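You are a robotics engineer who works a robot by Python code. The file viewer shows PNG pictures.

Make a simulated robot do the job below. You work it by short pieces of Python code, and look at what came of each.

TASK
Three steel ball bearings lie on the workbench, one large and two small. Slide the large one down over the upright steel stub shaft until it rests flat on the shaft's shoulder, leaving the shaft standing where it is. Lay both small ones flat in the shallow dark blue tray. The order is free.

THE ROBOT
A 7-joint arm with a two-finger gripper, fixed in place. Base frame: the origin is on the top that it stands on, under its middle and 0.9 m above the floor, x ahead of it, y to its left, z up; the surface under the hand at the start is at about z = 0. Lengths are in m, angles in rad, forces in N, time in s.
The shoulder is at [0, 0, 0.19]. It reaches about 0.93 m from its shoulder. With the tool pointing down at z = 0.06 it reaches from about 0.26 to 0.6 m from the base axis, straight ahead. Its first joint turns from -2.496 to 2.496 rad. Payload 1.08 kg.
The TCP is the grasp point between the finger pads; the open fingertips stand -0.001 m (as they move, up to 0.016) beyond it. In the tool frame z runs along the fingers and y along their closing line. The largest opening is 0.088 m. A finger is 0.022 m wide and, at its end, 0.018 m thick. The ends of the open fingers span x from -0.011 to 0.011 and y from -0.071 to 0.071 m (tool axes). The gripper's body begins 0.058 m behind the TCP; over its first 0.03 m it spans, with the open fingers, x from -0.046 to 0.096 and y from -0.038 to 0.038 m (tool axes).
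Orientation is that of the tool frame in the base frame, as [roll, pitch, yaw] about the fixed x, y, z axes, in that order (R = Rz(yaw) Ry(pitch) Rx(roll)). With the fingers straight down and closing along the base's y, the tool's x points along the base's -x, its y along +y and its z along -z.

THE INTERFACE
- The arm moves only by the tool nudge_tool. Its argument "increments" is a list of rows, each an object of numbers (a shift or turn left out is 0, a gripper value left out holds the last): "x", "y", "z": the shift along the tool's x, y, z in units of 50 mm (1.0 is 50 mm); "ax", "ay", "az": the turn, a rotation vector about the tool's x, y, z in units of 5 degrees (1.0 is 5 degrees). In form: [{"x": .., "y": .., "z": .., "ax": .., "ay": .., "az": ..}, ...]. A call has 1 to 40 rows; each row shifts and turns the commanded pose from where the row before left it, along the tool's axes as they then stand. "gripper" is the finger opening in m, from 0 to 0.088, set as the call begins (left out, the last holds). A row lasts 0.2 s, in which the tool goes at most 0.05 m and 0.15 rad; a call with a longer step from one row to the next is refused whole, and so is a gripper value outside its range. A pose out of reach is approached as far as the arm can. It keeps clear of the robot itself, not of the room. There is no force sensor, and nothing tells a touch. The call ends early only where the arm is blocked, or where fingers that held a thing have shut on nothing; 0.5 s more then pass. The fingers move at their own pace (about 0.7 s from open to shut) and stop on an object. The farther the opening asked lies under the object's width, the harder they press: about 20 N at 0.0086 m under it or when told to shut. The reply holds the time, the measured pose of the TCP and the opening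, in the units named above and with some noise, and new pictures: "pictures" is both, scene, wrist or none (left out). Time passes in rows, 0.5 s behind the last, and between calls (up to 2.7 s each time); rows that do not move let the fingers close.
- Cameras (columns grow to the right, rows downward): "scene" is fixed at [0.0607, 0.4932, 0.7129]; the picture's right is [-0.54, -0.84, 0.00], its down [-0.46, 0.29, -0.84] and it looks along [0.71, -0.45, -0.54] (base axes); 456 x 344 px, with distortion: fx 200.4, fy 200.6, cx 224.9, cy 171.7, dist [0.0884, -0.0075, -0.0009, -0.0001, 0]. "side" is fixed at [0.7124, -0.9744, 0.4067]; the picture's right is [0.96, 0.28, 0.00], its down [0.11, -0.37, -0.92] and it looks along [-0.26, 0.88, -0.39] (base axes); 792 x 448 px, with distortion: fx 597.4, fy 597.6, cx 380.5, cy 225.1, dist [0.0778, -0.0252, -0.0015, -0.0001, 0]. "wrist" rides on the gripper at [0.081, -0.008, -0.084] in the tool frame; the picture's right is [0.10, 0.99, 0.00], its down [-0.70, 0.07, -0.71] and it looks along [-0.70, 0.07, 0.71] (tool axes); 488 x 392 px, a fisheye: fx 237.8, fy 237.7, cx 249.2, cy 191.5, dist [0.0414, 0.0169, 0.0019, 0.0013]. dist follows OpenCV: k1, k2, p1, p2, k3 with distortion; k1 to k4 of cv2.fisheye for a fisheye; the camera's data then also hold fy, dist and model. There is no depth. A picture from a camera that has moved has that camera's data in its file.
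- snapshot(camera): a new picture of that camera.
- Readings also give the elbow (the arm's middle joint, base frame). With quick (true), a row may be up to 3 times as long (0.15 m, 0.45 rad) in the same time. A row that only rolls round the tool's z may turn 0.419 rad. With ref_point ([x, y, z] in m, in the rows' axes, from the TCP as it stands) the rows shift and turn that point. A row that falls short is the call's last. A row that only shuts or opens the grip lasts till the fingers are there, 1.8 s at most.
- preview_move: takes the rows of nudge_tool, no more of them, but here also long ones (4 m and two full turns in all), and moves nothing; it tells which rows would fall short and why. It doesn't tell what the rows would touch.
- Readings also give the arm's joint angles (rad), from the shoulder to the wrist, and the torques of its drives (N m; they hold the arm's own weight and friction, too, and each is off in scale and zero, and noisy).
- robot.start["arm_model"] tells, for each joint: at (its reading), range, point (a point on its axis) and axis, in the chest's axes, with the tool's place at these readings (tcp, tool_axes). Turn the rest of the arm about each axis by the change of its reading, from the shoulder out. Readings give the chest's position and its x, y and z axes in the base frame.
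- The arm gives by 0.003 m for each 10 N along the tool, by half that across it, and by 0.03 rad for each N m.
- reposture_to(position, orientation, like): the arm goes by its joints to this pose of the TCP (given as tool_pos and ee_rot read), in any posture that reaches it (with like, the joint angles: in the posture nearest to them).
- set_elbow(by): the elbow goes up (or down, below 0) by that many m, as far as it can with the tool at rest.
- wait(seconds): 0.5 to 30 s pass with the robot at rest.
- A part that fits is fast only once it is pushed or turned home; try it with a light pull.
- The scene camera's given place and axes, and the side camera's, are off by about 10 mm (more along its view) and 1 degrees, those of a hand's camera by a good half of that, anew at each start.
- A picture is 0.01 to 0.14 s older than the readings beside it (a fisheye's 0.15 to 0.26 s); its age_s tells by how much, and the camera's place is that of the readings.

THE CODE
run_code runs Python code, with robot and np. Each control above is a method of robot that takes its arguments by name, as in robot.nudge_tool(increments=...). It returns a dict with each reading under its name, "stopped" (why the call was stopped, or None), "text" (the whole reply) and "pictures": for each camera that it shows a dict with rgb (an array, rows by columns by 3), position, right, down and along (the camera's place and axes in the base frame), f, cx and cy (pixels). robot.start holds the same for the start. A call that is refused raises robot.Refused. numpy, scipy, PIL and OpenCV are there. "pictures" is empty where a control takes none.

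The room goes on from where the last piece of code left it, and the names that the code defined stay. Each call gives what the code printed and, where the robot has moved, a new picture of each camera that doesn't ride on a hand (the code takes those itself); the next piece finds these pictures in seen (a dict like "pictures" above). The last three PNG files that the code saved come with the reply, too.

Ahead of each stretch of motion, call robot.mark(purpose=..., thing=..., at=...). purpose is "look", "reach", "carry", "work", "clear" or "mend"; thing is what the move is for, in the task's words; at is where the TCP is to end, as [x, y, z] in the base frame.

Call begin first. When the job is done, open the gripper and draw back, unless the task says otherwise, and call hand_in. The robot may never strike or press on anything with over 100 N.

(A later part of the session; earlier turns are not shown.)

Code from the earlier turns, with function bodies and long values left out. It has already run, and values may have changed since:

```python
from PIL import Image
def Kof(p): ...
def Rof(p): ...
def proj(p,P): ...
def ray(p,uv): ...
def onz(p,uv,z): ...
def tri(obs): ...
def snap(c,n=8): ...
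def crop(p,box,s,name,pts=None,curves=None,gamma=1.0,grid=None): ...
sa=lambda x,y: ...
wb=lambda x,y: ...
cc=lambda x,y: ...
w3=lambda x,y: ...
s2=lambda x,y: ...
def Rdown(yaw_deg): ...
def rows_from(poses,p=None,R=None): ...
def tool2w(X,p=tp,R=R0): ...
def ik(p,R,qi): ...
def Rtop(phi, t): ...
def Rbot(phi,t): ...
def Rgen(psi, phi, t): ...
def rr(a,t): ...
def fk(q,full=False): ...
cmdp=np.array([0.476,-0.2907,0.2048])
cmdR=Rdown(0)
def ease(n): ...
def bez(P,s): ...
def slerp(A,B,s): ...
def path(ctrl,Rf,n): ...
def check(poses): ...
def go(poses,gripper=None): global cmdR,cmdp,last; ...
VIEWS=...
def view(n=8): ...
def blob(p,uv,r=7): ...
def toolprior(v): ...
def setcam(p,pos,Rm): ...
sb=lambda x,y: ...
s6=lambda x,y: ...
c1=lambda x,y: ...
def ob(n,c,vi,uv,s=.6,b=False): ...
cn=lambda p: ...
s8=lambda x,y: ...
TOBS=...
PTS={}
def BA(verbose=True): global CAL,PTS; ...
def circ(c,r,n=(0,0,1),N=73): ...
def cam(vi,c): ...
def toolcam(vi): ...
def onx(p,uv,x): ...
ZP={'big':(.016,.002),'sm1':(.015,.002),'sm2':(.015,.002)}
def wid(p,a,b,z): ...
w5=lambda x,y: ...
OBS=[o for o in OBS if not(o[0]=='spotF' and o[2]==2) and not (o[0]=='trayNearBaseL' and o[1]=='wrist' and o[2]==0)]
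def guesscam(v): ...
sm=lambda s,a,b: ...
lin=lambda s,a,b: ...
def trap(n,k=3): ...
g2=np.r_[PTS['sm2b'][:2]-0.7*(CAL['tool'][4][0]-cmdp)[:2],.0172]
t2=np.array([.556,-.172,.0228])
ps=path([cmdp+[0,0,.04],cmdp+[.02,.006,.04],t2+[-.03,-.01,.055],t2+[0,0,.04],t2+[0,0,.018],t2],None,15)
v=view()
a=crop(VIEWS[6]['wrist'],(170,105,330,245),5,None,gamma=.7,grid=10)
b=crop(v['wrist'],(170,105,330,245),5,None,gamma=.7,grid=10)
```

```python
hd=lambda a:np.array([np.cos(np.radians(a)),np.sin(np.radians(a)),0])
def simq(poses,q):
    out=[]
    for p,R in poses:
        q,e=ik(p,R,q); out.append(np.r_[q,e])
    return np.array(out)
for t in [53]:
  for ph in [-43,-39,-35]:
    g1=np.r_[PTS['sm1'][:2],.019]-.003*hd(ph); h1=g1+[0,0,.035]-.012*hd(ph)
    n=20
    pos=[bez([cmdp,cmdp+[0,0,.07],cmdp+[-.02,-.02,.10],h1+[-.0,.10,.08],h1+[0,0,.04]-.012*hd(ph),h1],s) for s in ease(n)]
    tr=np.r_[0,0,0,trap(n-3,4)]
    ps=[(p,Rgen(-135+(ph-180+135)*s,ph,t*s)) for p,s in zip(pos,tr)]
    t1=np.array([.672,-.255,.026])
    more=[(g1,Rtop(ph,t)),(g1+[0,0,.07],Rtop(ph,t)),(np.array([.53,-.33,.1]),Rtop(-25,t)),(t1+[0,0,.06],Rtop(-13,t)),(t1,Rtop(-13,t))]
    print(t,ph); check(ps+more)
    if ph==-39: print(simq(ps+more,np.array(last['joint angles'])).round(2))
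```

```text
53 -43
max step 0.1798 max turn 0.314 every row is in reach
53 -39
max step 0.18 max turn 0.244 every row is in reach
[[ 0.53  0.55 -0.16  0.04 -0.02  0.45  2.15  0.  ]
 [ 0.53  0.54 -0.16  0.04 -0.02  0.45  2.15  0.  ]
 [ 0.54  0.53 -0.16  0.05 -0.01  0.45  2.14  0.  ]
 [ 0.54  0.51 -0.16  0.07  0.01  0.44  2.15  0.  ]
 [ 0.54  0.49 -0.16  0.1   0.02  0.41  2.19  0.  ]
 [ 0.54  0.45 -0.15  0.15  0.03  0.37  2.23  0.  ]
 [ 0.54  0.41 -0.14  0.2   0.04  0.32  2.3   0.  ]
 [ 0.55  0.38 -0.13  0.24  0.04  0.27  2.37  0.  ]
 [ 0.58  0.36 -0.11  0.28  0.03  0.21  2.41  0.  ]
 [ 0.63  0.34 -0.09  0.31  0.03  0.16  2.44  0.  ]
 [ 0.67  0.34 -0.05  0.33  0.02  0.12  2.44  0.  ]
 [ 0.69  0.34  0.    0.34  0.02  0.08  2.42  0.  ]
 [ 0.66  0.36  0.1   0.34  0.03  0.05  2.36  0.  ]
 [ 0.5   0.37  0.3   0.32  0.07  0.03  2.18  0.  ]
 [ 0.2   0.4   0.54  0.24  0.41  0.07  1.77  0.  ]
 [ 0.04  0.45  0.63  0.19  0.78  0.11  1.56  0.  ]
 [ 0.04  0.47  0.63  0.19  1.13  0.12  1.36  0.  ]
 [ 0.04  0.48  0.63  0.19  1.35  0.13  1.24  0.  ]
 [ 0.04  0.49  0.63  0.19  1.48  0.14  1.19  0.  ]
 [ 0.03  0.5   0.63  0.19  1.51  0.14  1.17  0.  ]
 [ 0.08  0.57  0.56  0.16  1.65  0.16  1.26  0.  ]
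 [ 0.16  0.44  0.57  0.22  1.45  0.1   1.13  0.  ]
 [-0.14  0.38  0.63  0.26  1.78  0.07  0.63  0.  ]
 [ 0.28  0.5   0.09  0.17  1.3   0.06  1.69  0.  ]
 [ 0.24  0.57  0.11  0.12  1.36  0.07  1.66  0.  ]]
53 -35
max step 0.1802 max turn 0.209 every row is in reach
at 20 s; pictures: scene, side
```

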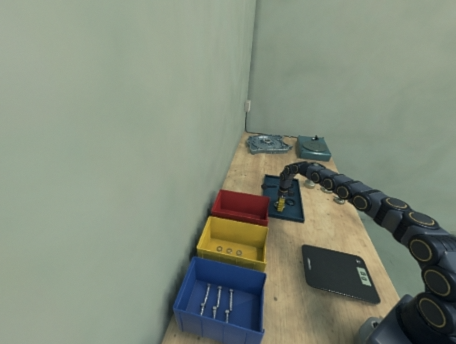

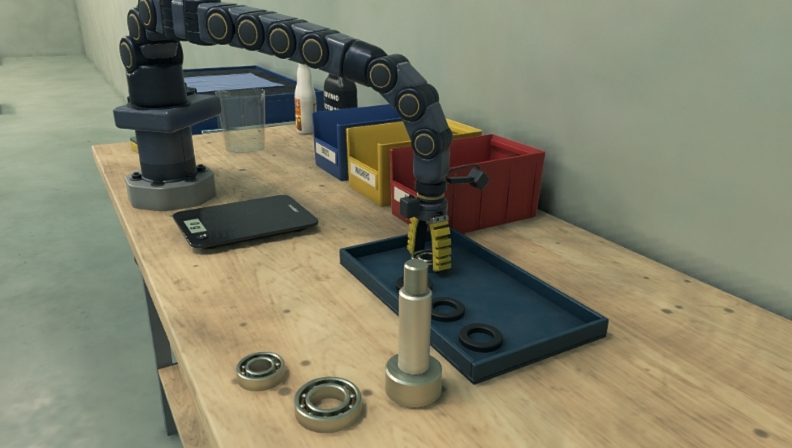

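```python
t=40; ph=-38
g1=np.r_[PTS['sm1'][:2],.019]+.001*hd(ph); h1=g1+[0,0,.035]-.010*hd(ph)
n=21
pos=[bez([cmdp,cmdp+[0,0,.06],cmdp+[-.0,-.02,.085],h1+[.02,.10,.05],h1+[0,0,.03]-.008*hd(ph),h1],s) for s in ease(n)]
tr=np.r_[0,0,0,trap(n-3,4)]; tt=np.r_[0,0,0,0,trap(n-4,4)]
ps1=[(p,Rgen(-135+(ph-180+135)*s,ph,t*u)) for p,s,u in zip(pos,tr,tt)]
t1=np.array([.645,-.228,.026])
more=[(g1,Rtop(ph,t)),(g1+[0,0,.06],Rtop(ph,t)),(np.array([.55,-.36,.09]),Rtop(-25,t)),(t1+[0,0,.05],Rtop(-11,t)),(t1,Rtop(-11,t))]
check(ps1); check(ps1+more)
Q=simq(ps1+more,np.array(last['joint angles']))
print(np.c_[Q,[p for p,_ in ps1+more],[p+R@[.095,-.008,-.09] for p,R in ps1+more]].round(2))
```

```text
max step 0.0411 max turn 0.117 every row is in reach
max step 0.1688 max turn 0.244 every row is in reach
[[ 0.53  0.55 -0.16  0.04 -0.03  0.45  2.15  0.    0.56 -0.17  0.02  0.62
  -0.1   0.11]
 [ 0.53  0.54 -0.16  0.04 -0.02  0.45  2.15  0.    0.56 -0.17  0.03  0.62
  -0.1   0.12]
 [ 0.53  0.54 -0.16  0.05 -0.01  0.45  2.14  0.    0.56 -0.17  0.04  0.62
  -0.1   0.13]
 [ 0.54  0.53 -0.16  0.05 -0.    0.45  2.15  0.    0.56 -0.17  0.05  0.62
  -0.1   0.14]
 [ 0.53  0.51 -0.15  0.06  0.01  0.45  2.18  0.    0.55 -0.18  0.06  0.62
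  -0.11  0.15]
 [ 0.53  0.49 -0.14  0.09  0.02  0.43  2.23  0.    0.55 -0.19  0.07  0.62
  -0.12  0.16]
 [ 0.53  0.47 -0.13  0.12  0.02  0.4   2.29  0.    0.54 -0.2   0.08  0.62
  -0.14  0.17]
 [ 0.53  0.44 -0.11  0.16  0.02  0.36  2.35  0.    0.53 -0.22  0.09  0.61
  -0.16  0.18]
 [ 0.55  0.42 -0.09  0.2   0.01  0.31  2.39  0.    0.52 -0.25  0.09  0.6
  -0.2   0.19]
 [ 0.57  0.4  -0.06  0.23  0.    0.27  2.42  0.    0.51 -0.28  0.09  0.58
  -0.24  0.19]
 [ 0.61  0.39 -0.03  0.25 -0.01  0.24  2.44  0.    0.49 -0.32  0.09  0.56
  -0.28  0.2 ]
 [ 0.64  0.39  0.    0.26 -0.02  0.21  2.45  0.    0.47 -0.35  0.09  0.54
  -0.32  0.2 ]
 [ 0.66  0.4   0.04  0.26 -0.    0.18  2.44  0.    0.46 -0.39  0.09  0.52
  -0.36  0.2 ]
 [ 0.67  0.4   0.08  0.25  0.03  0.16  2.42  0.    0.44 -0.42  0.08  0.5
  -0.4   0.2 ]
 [ 0.67  0.41  0.12  0.25  0.1   0.14  2.39  0.    0.43 -0.44  0.08  0.49
  -0.43  0.2 ]
 [ 0.66  0.42  0.16  0.25  0.2   0.12  2.34  0.    0.43 -0.46  0.07  0.48
  -0.45  0.19]
 [ 0.63  0.43  0.2   0.25  0.34  0.1   2.26  0.    0.43 -0.47  0.07  0.46
  -0.46  0.19]
 [ 0.56  0.44  0.26  0.24  0.51  0.09  2.13  0.    0.43 -0.47  0.06  0.45
  -0.47  0.19]
 [ 0.47  0.45  0.33  0.23  0.64  0.09  2.03  0.    0.43 -0.48  0.06  0.45
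  -0.48  0.19]
 [ 0.41  0.45  0.37  0.22  0.71  0.1   1.97  0.    0.43 -0.48  0.05  0.44
  -0.48  0.18]
 [ 0.39  0.46  0.39  0.22  0.73  0.1   1.96  0.    0.43 -0.48  0.05  0.44
  -0.48  0.18]
 [ 0.36  0.52  0.38  0.17  0.85  0.12  1.96  0.    0.43 -0.48  0.02  0.45
  -0.49  0.15]
 [ 0.52  0.43  0.29  0.23  0.6   0.09  2.14  0.    0.43 -0.48  0.08  0.45
  -0.49  0.21]
 [ 0.44  0.43  0.14  0.25  0.56  0.07  2.33  0.    0.55 -0.36  0.09  0.57
  -0.36  0.22]
 [ 0.27  0.48  0.08  0.18  0.43  0.11  2.53  0.    0.64 -0.23  0.08  0.66
  -0.22  0.21]
 [ 0.32  0.52  0.04  0.16  0.5   0.1   2.5   0.    0.64 -0.23  0.03  0.66
  -0.22  0.16]]
at 20 s; pictures: scene, side
```

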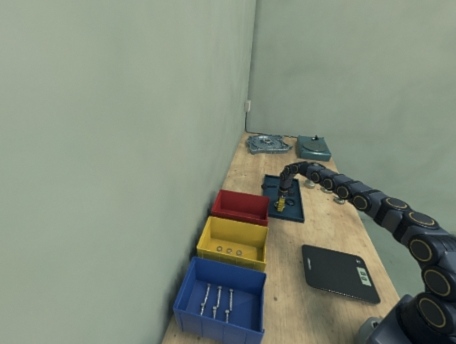

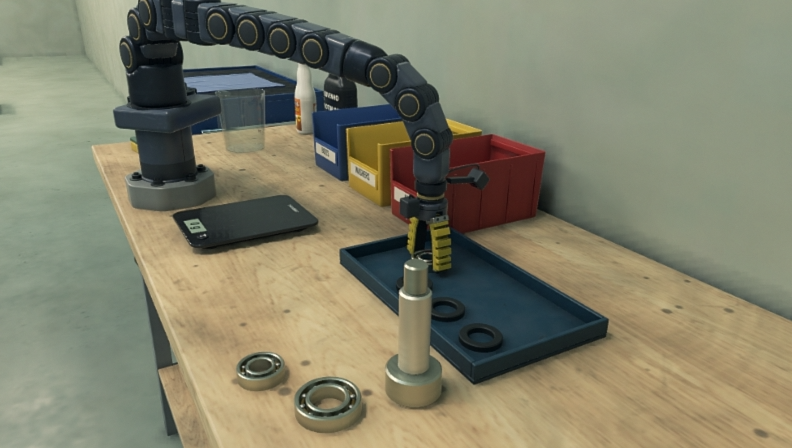

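```python
robot.mark(purpose='clear',thing='small ball bearing in the tray',at=cmdp.tolist())
go([(cmdp,cmdR)],gripper=.061)
robot.mark(purpose='reach',thing='second small ball bearing',at=g1.tolist())
go(ps1)
v=view()
w=guesscam(v); c=PTS['sm1']
cs=[circ([c[0],c[1],0],.0255),circ([c[0],c[1],.0135],.0255),circ([c[0],c[1],.0135],.012)]
crop(w,(0,0,488,392),3,'a.png',pts=proj(w,[PTS[n] for n in PTS]))
crop(w,(195,115,305,225),9,'b.png',curves=[proj(w,k) for k in cs],grid=10)
crop(v['side'],(160,170,480,440),4,'c.png',grid=20,gamma=.8)
```

```text
t: 20.9
tool_pos: [0.5556, -0.1712, 0.0223]
ee_rot: [3.141, -0.003, 0.784]
gripper_width: 0.0624
joint angles: [0.534, 0.546, -0.161, 0.047, -0.021, 0.438, 2.147]
joint torques: [-0.92, -10.48, 0.16, -3.85, 0.16, -0.1, -0.08]
elbow: [0.3834, -0.1371, 0.3129]
joints allow a turn about the tool's z of: [1.047, -5.061]
chest position: [-0.0, -0.0001, 0.2754]
chest axes: [[1.0, 0.0, 0.0], [0.0, 1.0, 0.0], [0.0, 0.0, 1.0]]
stopped None cmd [ 0.556  -0.172   0.0228] err mm [-0.4  0.8 -0.5] rot err deg [ 0.1  -0.15 -0.08]
t: 25.6
tool_pos: [0.4267, -0.4761, 0.0536]
ee_rot: [3.136, -0.7, -0.659]
gripper_width: 0.0624
joint angles: [0.377, 0.456, 0.396, 0.222, 0.733, 0.096, 1.946]
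joint torques: [-0.26, -8.98, -0.68, -3.32, 0.18, -0.35, -0.02]
elbow: [0.2474, -0.2771, 0.3424]
joints allow a turn about the tool's z of: [1.396, -5.236]
chest position: [-0.0, -0.0001, 0.2754]
chest axes: [[1.0, 0.0, 0.0], [0.0, 1.0, 0.0], [0.0, 0.0, 1.0]]
stopped None cmd [ 0.427  -0.4767  0.054 ] err mm [-0.3  0.6 -0.4] rot err deg [-0.26  0.07  0.04]
view 8
at 26 s; pictures: scene, side, a.png, b.png, c.png
```

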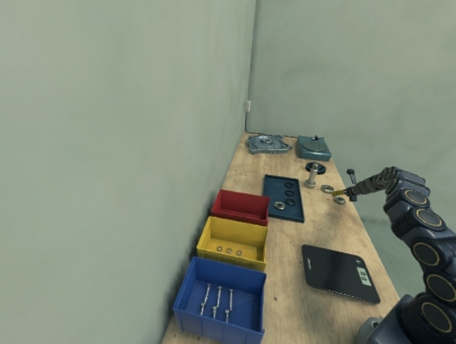

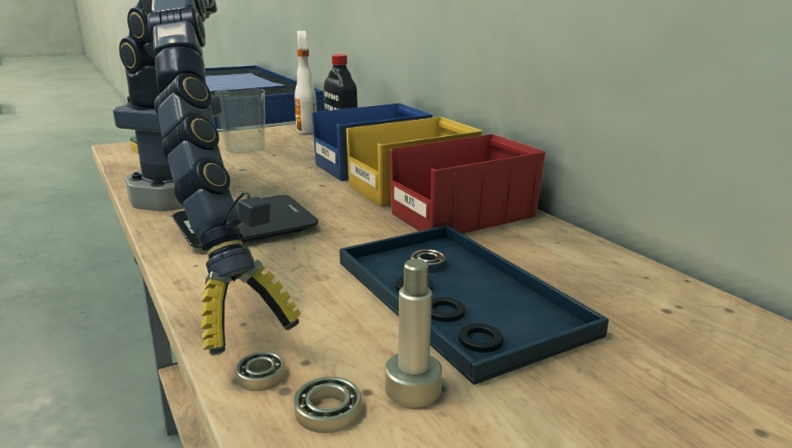

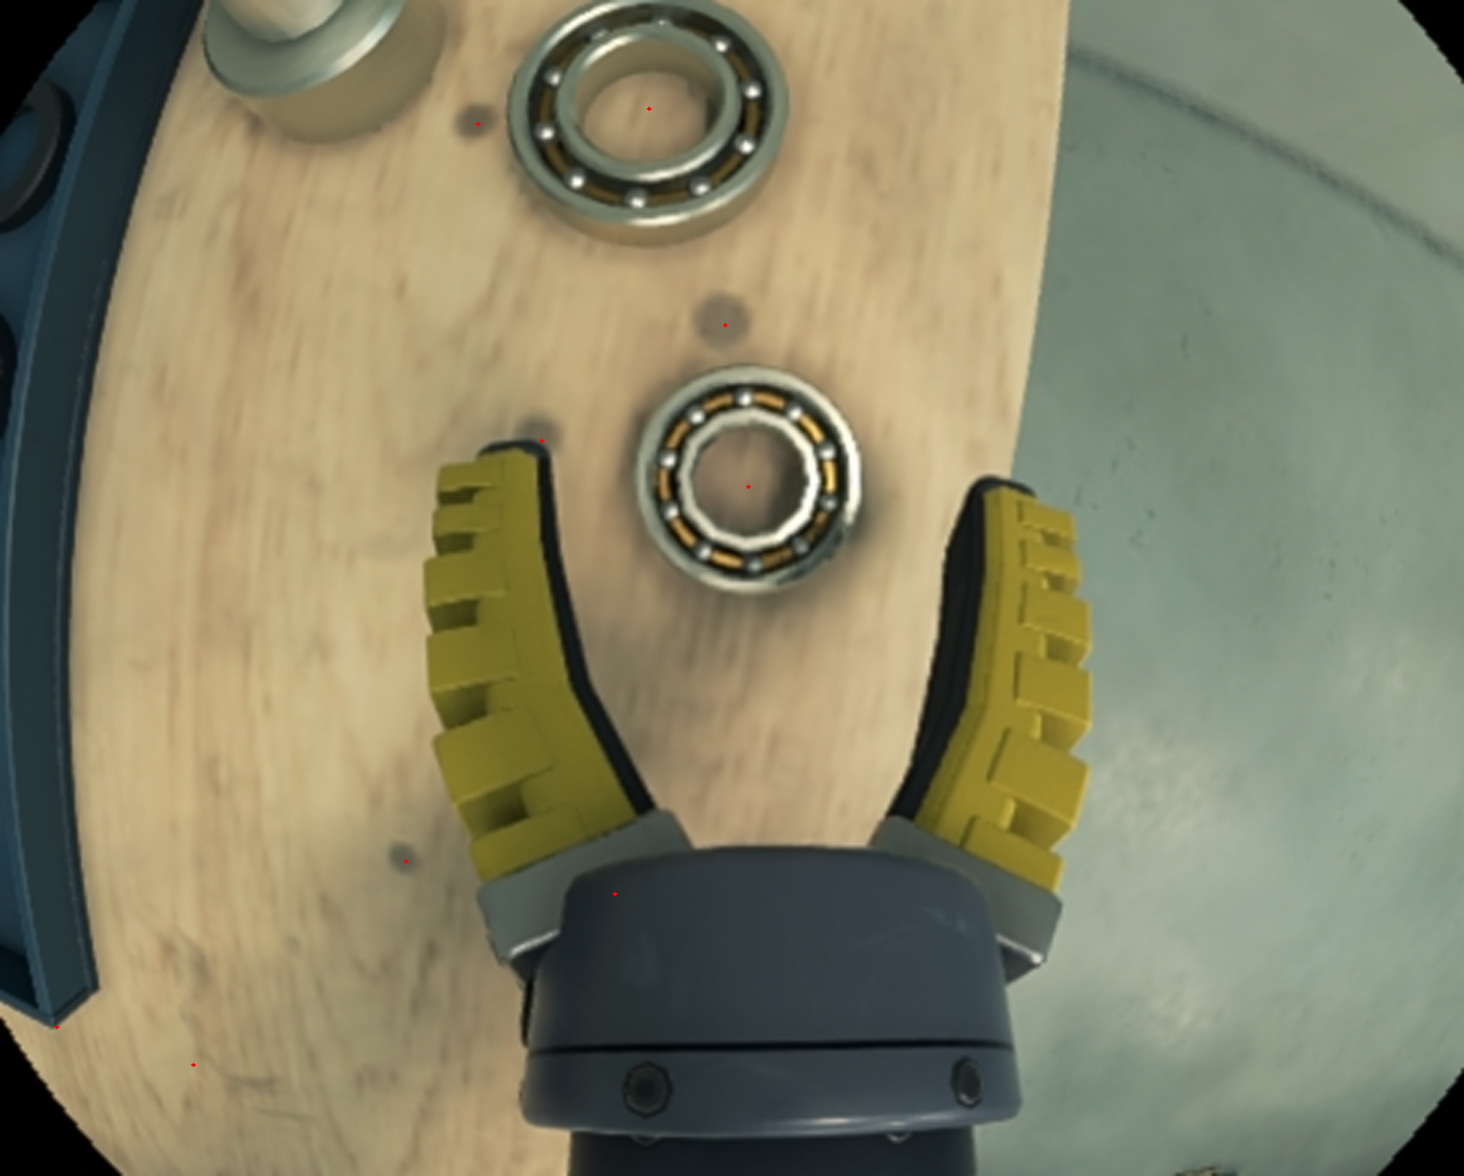

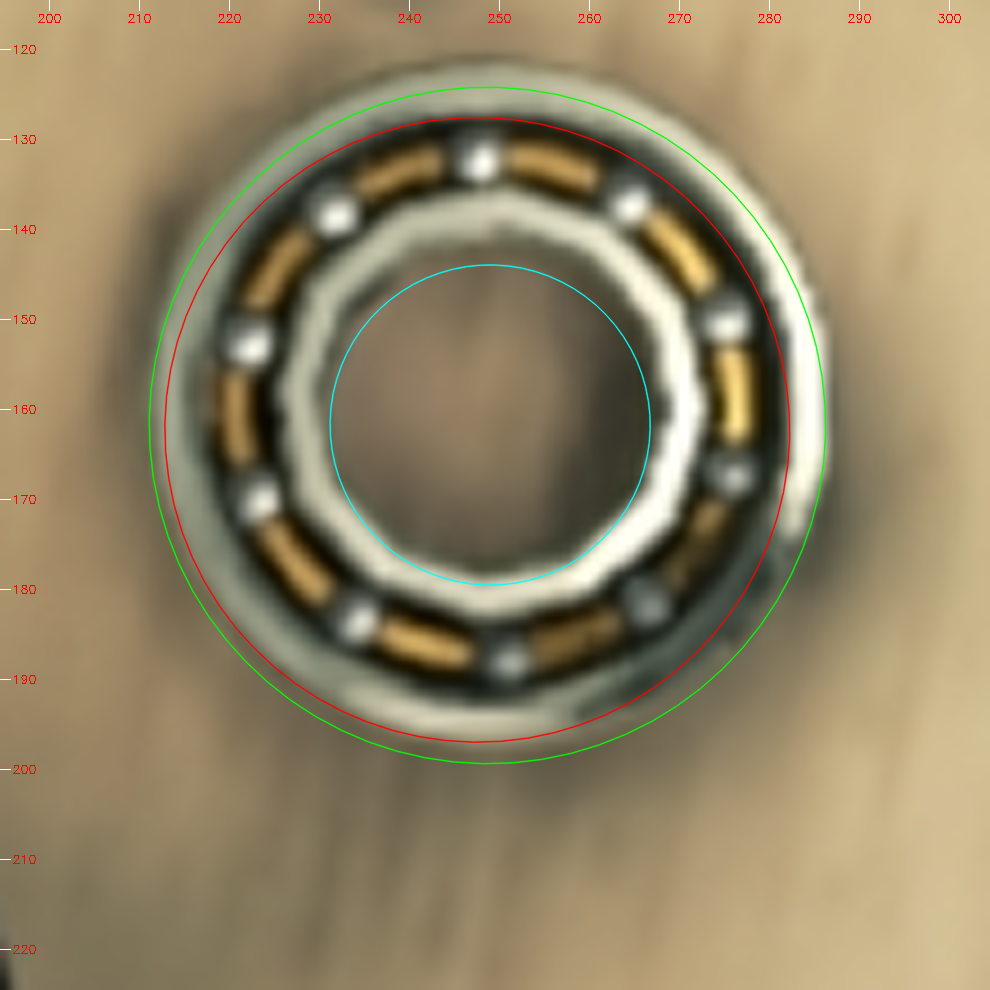

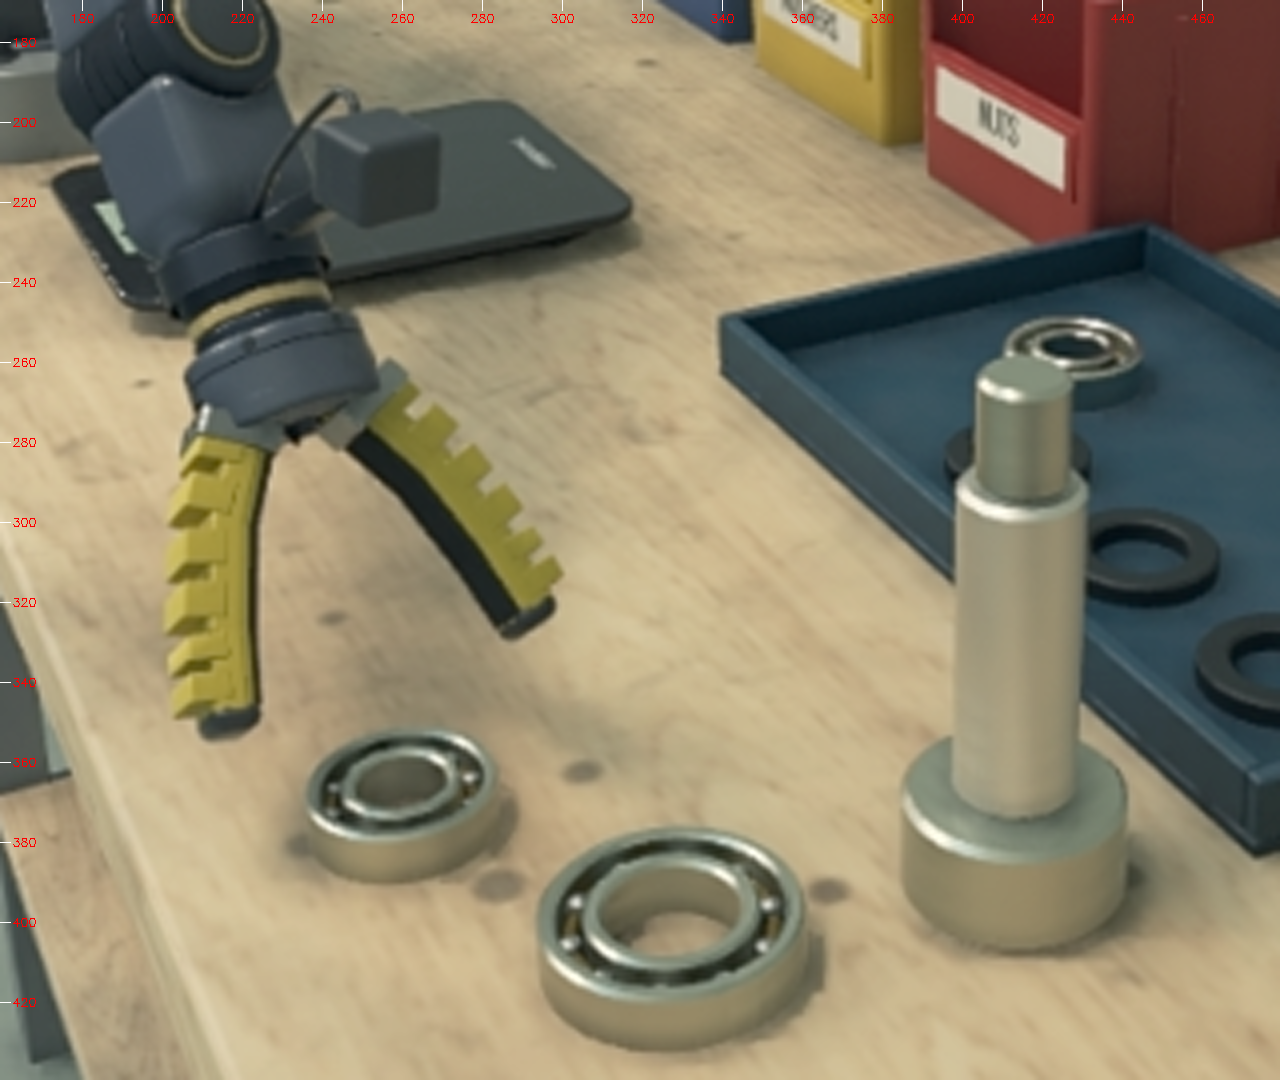

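```python
def obb(n,vi,uv,r): OBS.append((n,'wrist',vi,blob(VIEWS[vi]['wrist'],uv,r),.35))
obb('spotB',8,w3(476,121),10); obb('spotC',8,w3(722,319),13); obb('spotD',8,w3(403,857),9)
ob('sm1','wrist',8,(249.4,159.6),.4); ob('big','wrist',8,w3(648,102),.8); ob('trayNearBaseL','wrist',8,w3(55,1028),1.5)
obb('spotD',5,w5(1162,731),7); obb('spotF',5,w5(103,870),7)
TOBS.append((8,'side',(160+259/4-.38,170+307/4-.38),1.,'ring'))
BA()
print(CAL['tool'][8][0]-cmdp)
g1=np.r_[PTS['sm1'][:2]-0.6*(CAL['tool'][8][0]-cmdp)[:2],.019]-.001*hd(ph)
robot.mark(purpose='reach',thing='second small ball bearing',at=g1.tolist())
ps=path([g1+[0,0,.012],g1],None,5); check(ps)
go(ps)
va=view()
go([(cmdp,cmdR)],gripper=0.0)
v=view()
a=crop(va['wrist'],(160,105,340,255),4,None,gamma=.7,grid=10); b=crop(v['wrist'],(160,105,340,255),4,None,gamma=.7,grid=10)
Image.fromarray(np.hstack([a,b])).save('a.png')
a=crop(va['side'],(200,290,330,410),6,None,gamma=.7,grid=10); b=crop(v['side'],(200,290,330,410),6,None,gamma=.7,grid=10)
Image.fromarray(np.hstack([a,b])).save('b.png')
```

```text
cost 27.7 n 123
side [ 3.1 -0.4 -1.8] [ 0.59  0.09 -0.12] sd [1.8 1.6 1.7] [0.09 0.06 0.13]
scene [-1.4 -6.4  3.6] [-0.77  0.64  0.29] sd [4.5 4.9 6.5] [0.31 0.32 0.16]
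mount [-0.6 -2.  -4.3] [-0.17 -0.35  0.31] sd [0.5 0.5 0.5] [0.07 0.1  0.13]
big residuals [] [[0.2, 0.7], [0.1, -1.0], [-0.6, 0.6], [0.9, -0.1], [-0.1, -0.7], [-0.6, -0.1], [0.4, -0.3], [0.7, 2.8]] {'ring': array([-0.    ,  0.    , -0.0939]), 'tip67': array([0.   , 0.042, 0.008])}
big [ 0.5253 -0.514   0.0136]
sm1 [ 0.435  -0.4828  0.0129]
sm2 [ 0.2989 -0.262   0.0133]
sm2b [ 0.3854 -0.2278  0.0138]
top [ 0.6017 -0.46    0.1491]
trayFarL [ 0.6616 -0.4319  0.0228]
trayFarR [ 0.8021 -0.292   0.0247]
trayNearBaseL [ 0.4227 -0.1946  0.025 ]
trayNearR [ 0.5644 -0.0536  0.025 ]
[-0.00075877  0.00097661  0.00013238]
max step 0.0112 max turn 0.0 every row is in reach
t: 27.0
tool_pos: [0.4333, -0.4826, 0.0186]
ee_rot: [3.136, -0.697, -0.658]
gripper_width: 0.0624
joint angles: [0.335, 0.518, 0.394, 0.173, 0.853, 0.124, 1.951]
joint torques: [-0.59, -9.87, -0.19, -3.94, 0.24, -0.39, -0.01]
elbow: [0.2587, -0.2711, 0.2978]
joints allow a turn about the tool's z of: [1.396, -5.236]
chest position: [-0.0, -0.0001, 0.2754]
chest axes: [[1.0, 0.0, 0.0], [0.0, 1.0, 0.0], [0.0, 0.0, 1.0]]
stopped None cmd [ 0.4346 -0.4828  0.019 ] err mm [-1.3  0.2 -0.4] rot err deg [-0.15  0.2   0.09]
view 9
t: 28.1
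tool_pos: [0.4344, -0.4813, 0.019]
ee_rot: [-3.138, -0.698, -0.668]
gripper_width: 0.0445
joint angles: [0.337, 0.517, 0.394, 0.173, 0.855, 0.126, 1.953]
joint torques: [-0.69, -4.4, 0.35, 0.01, 0.24, -0.18, -0.07]
elbow: [0.2604, -0.2726, 0.3027]
joints allow a turn about the tool's z of: [1.396, -5.236]
chest position: [-0.0, -0.0001, 0.2754]
chest axes: [[1.0, 0.0, 0.0], [0.0, 1.0, 0.0], [0.0, 0.0, 1.0]]
stopped None cmd [ 0.4346 -0.4828  0.019 ] err mm [-0.2  1.5  0. ] rot err deg [ 0.13 -0.09 -0.14]
view 10
at 28 s; pictures: scene, side, a.png, b.png
```

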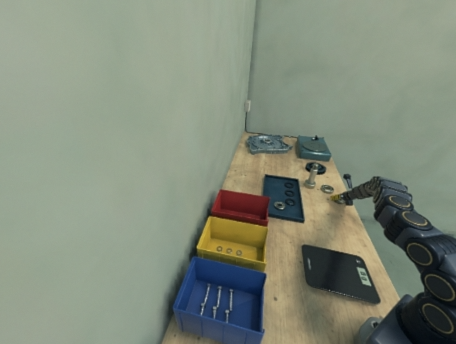

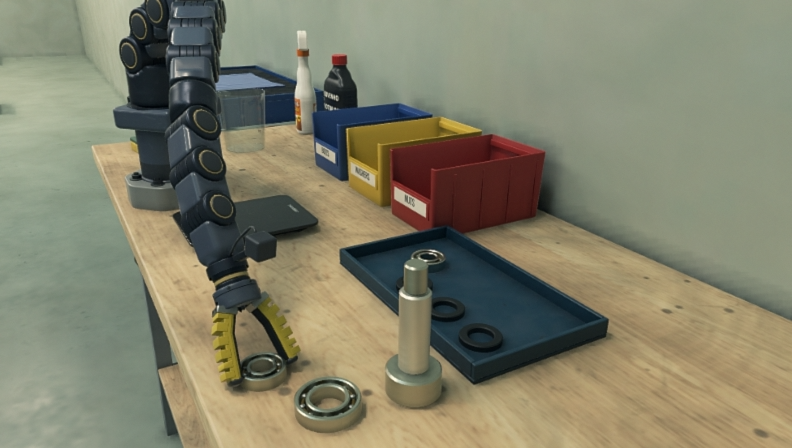

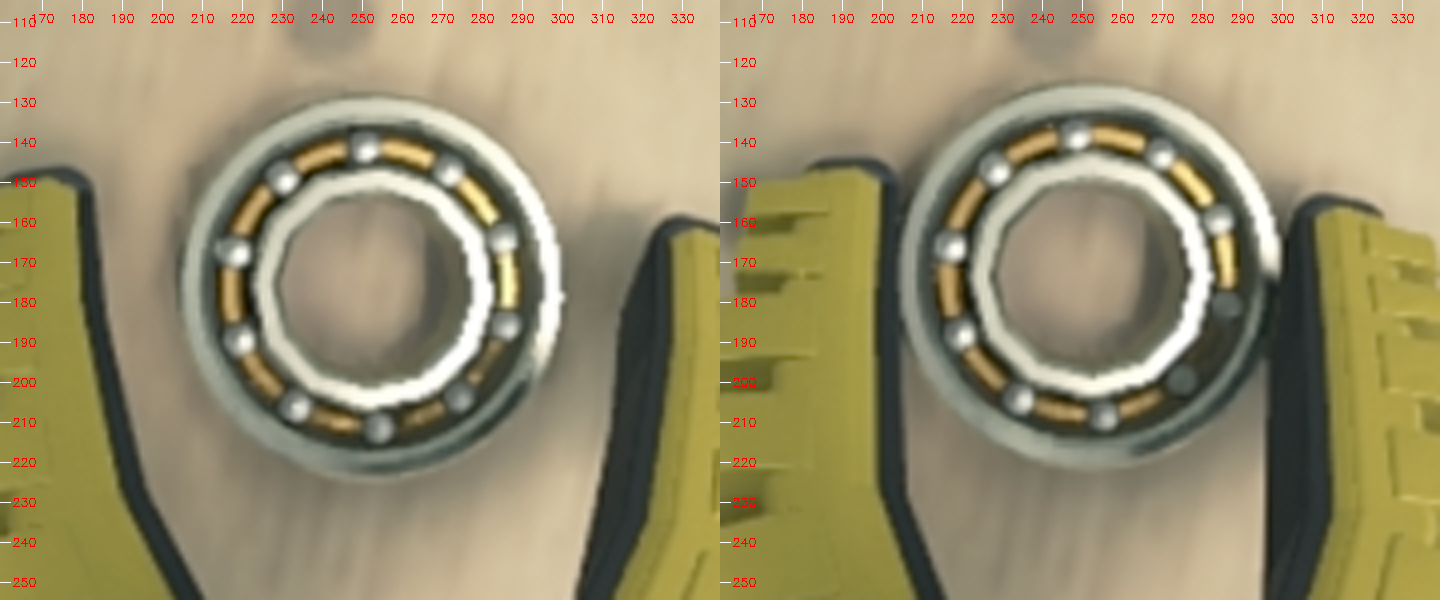

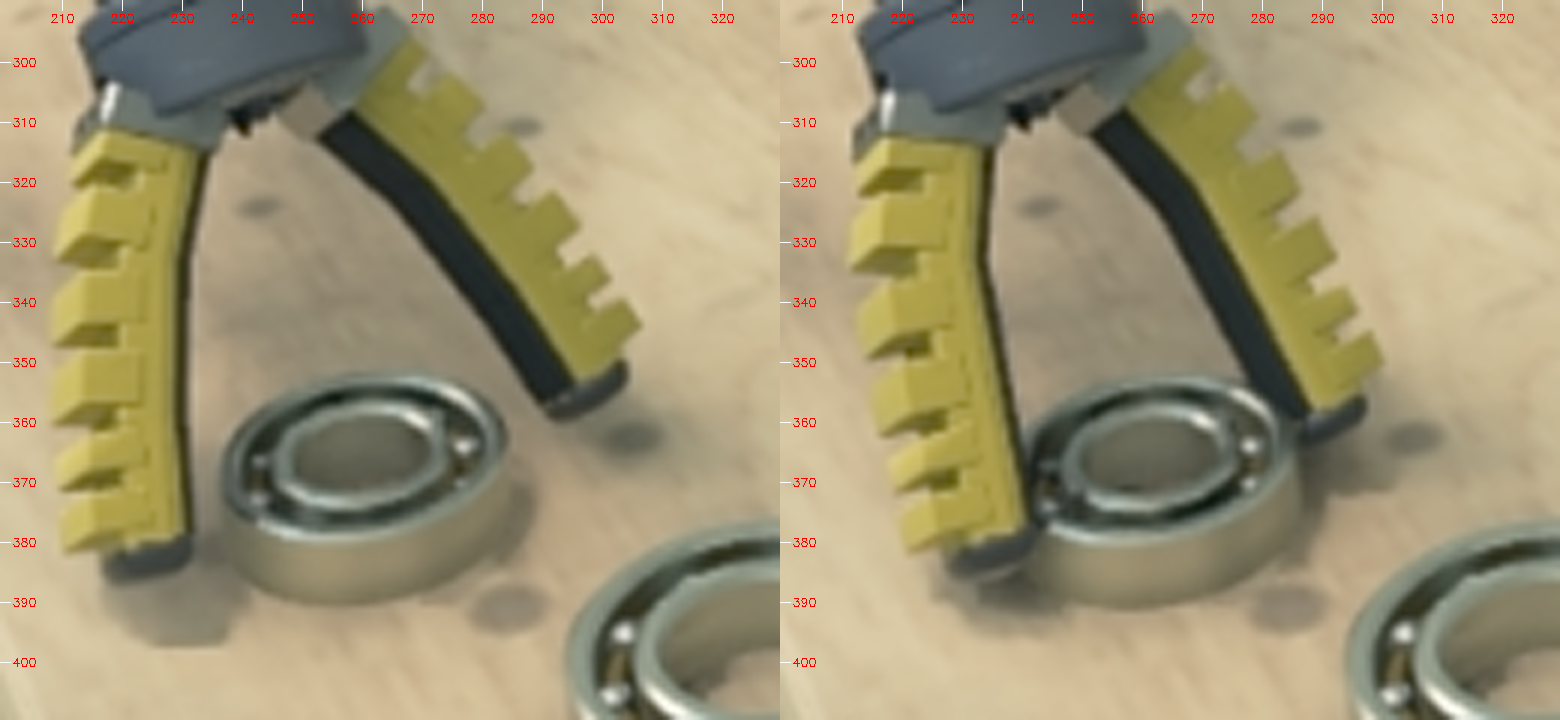

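```python
t1=np.array([.645,-.228,.026])
robot.mark(purpose='carry',thing='second small ball bearing to the dark blue tray',at=t1.tolist())
go(path([cmdp+[0,0,.025]],None,4))
v=view()
a=crop(VIEWS[10]['wrist'],(160,105,340,255),4,None,gamma=.7,grid=10); b=crop(v['wrist'],(160,105,340,255),4,None,gamma=.7,grid=10)
Image.fromarray(np.hstack([a,b])).save('a.png')
a=crop(VIEWS[10]['side'],(200,290,330,410),6,None,gamma=.7,grid=10); b=crop(v['side'],(200,270,330,390),6,None,gamma=.7,grid=10)
Image.fromarray(np.hstack([a,b])).save('b.png')
```

```text
t: 29.4
tool_pos: [0.4342, -0.4819, 0.0422]
ee_rot: [3.135, -0.694, -0.66]
gripper_width: 0.0432
joint angles: [0.4, 0.478, 0.365, 0.201, 0.742, 0.106, 2.005]
joint torques: [-0.94, -11.92, -0.4, -6.56, 0.3, -0.85, -0.09]
elbow: [0.2547, -0.2807, 0.3296]
joints allow a turn about the tool's z of: [1.222, -5.236]
chest position: [-0.0, -0.0001, 0.2754]
chest axes: [[1.0, 0.0, 0.0], [0.0, 1.0, 0.0], [0.0, 0.0, 1.0]]
stopped None cmd [ 0.4346 -0.4828  0.044 ] err mm [-0.4  0.9 -1.8] rot err deg [-0.08  0.36 -0.06]
view 11
at 29 s; pictures: scene, side, a.png, b.png
```

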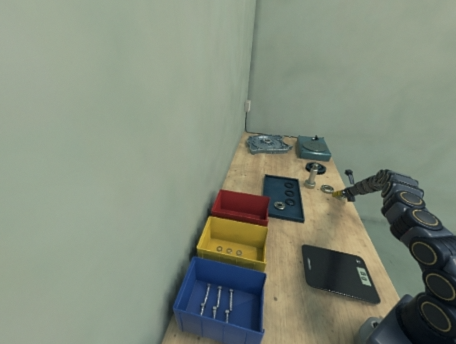

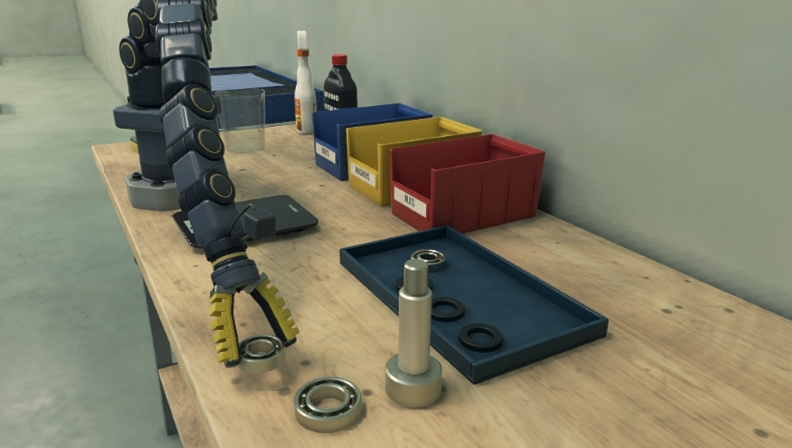

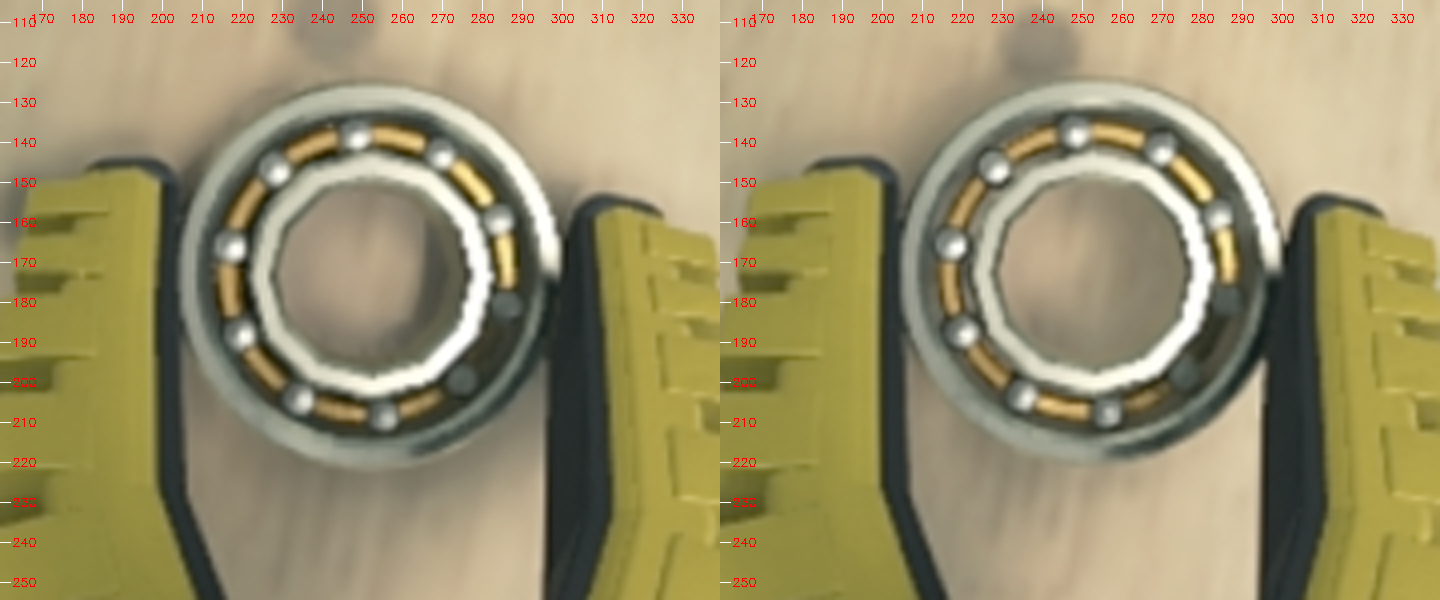

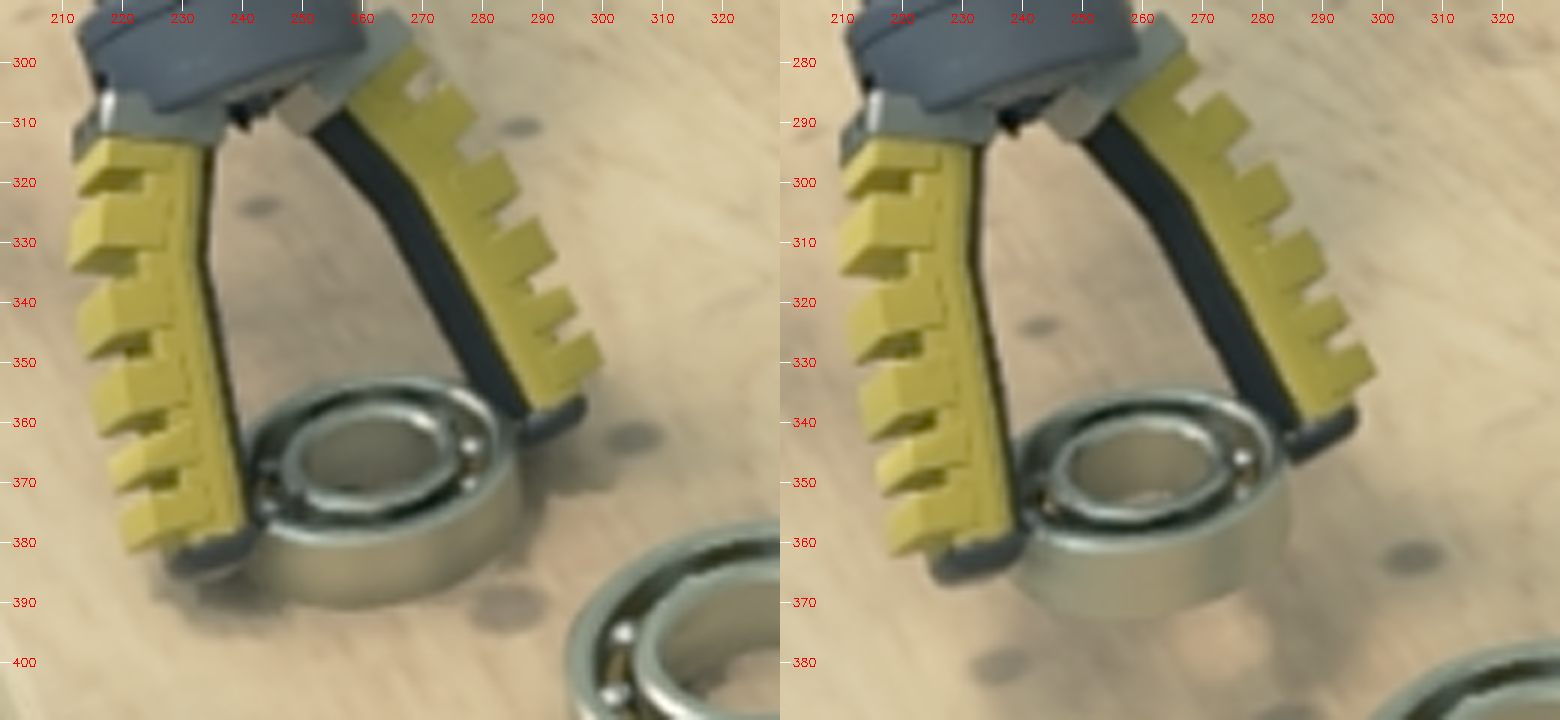

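```python
t1=np.array([.645,-.228,.027])
robot.mark(purpose='carry',thing='second small ball bearing to the dark blue tray',at=t1.tolist())
ps=path([cmdp+[0,0,.035],cmdp+[.02,.07,.04],t1+[-.07,-.05,.06],t1+[0,0,.045],t1+[0,0,.018],t1],lambda s:Rtop(-38+27*sm(s,.05,.85),40),20); check(ps)
Q=simq(ps,np.array(last['joint angles'])); P=np.array([p for p,_ in ps])
print(np.c_[Q,P,np.linalg.norm(P[:,:2]-PTS['top'][:2],axis=1)].round(3))
assert max(np.linalg.norm(np.diff(P,axis=0),axis=1))<.05
go(ps)
v=view()
a=crop(VIEWS[11]['wrist'],(160,105,340,255),4,None,gamma=.7,grid=10); b=crop(v['wrist'],(160,105,340,255),4,None,gamma=.7,grid=10)
Image.fromarray(np.hstack([a,b])).save('a.png')
crop(v['side'],(400,180,560,330),7,'b.png',gamma=.7,grid=10)
```

```text
max step 0.0453 max turn 0.069 every row is in reach
[[ 0.404  0.48   0.361  0.198  0.74   0.109  2.014  0.     0.435 -0.483
   0.045  0.169]
 [ 0.412  0.474  0.357  0.203  0.725  0.106  2.022  0.     0.435 -0.482
   0.049  0.168]
 [ 0.422  0.465  0.35   0.211  0.706  0.1    2.033  0.     0.436 -0.48
   0.054  0.167]
 [ 0.428  0.452  0.344  0.224  0.689  0.091  2.037  0.     0.438 -0.473
   0.06   0.164]
 [ 0.422  0.438  0.34   0.239  0.681  0.079  2.029  0.     0.445 -0.461
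   0.067  0.157]
 [ 0.398  0.424  0.341  0.255  0.683  0.068  2.009  0.     0.456 -0.442
   0.072  0.147]
 [ 0.357  0.412  0.341  0.269  0.69   0.057  1.989  0.     0.474 -0.416
   0.076  0.135]
 [ 0.308  0.407  0.332  0.277  0.704  0.05   1.982  0.     0.497 -0.384
   0.078  0.129]
 [ 0.268  0.409  0.304  0.278  0.723  0.048  1.997  0.     0.526 -0.349
   0.079  0.135]
 [ 0.254  0.419  0.251  0.27   0.737  0.052  2.044  0.     0.555 -0.315
   0.076  0.152]
 [ 0.264  0.434  0.186  0.255  0.716  0.061  2.135  0.     0.584 -0.285
   0.072  0.176]
 [ 0.26   0.453  0.148  0.23   0.649  0.075  2.245  0.     0.607 -0.262
   0.066  0.198]
 [ 0.238  0.473  0.136  0.204  0.594  0.09   2.319  0.     0.624 -0.246
   0.059  0.215]
 [ 0.22   0.491  0.132  0.182  0.563  0.102  2.363  0.     0.635 -0.236
   0.052  0.226]
 [ 0.204  0.505  0.133  0.167  0.545  0.108  2.396  0.     0.641 -0.231
   0.044  0.232]
 [ 0.196  0.514  0.133  0.158  0.538  0.11   2.413  0.     0.644 -0.229
   0.038  0.235]
 [ 0.196  0.52   0.132  0.153  0.542  0.111  2.416  0.     0.645 -0.228
   0.033  0.236]
 [ 0.197  0.524  0.13   0.15   0.547  0.111  2.415  0.     0.645 -0.228
   0.03   0.236]
 [ 0.199  0.527  0.129  0.149  0.55   0.11   2.413  0.     0.645 -0.228
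   0.028  0.236]
 [ 0.199  0.527  0.129  0.149  0.551  0.11   2.412  0.     0.645 -0.228
   0.027  0.236]]
t: 33.7
tool_pos: [0.6441, -0.2274, 0.026]
ee_rot: [3.141, -0.698, -0.194]
gripper_width: 0.0432
joint angles: [0.243, 0.522, 0.098, 0.159, 0.545, 0.099, 2.428]
joint torques: [-0.18, -14.2, -0.13, -6.84, 0.36, -1.2, -0.1]
elbow: [0.3756, -0.1398, 0.3035]
joints allow a turn about the tool's z of: [0.524, -6.109]
chest position: [-0.0, -0.0001, 0.2754]
chest axes: [[1.0, 0.0, 0.0], [0.0, 1.0, 0.0], [0.0, 0.0, 1.0]]
stopped None cmd [ 0.645 -0.228  0.027] err mm [-0.9  0.6 -1. ] rot err deg [-0.02  0.01 -0.14]
view 12
at 34 s; pictures: scene, side, a.png, b.png
```

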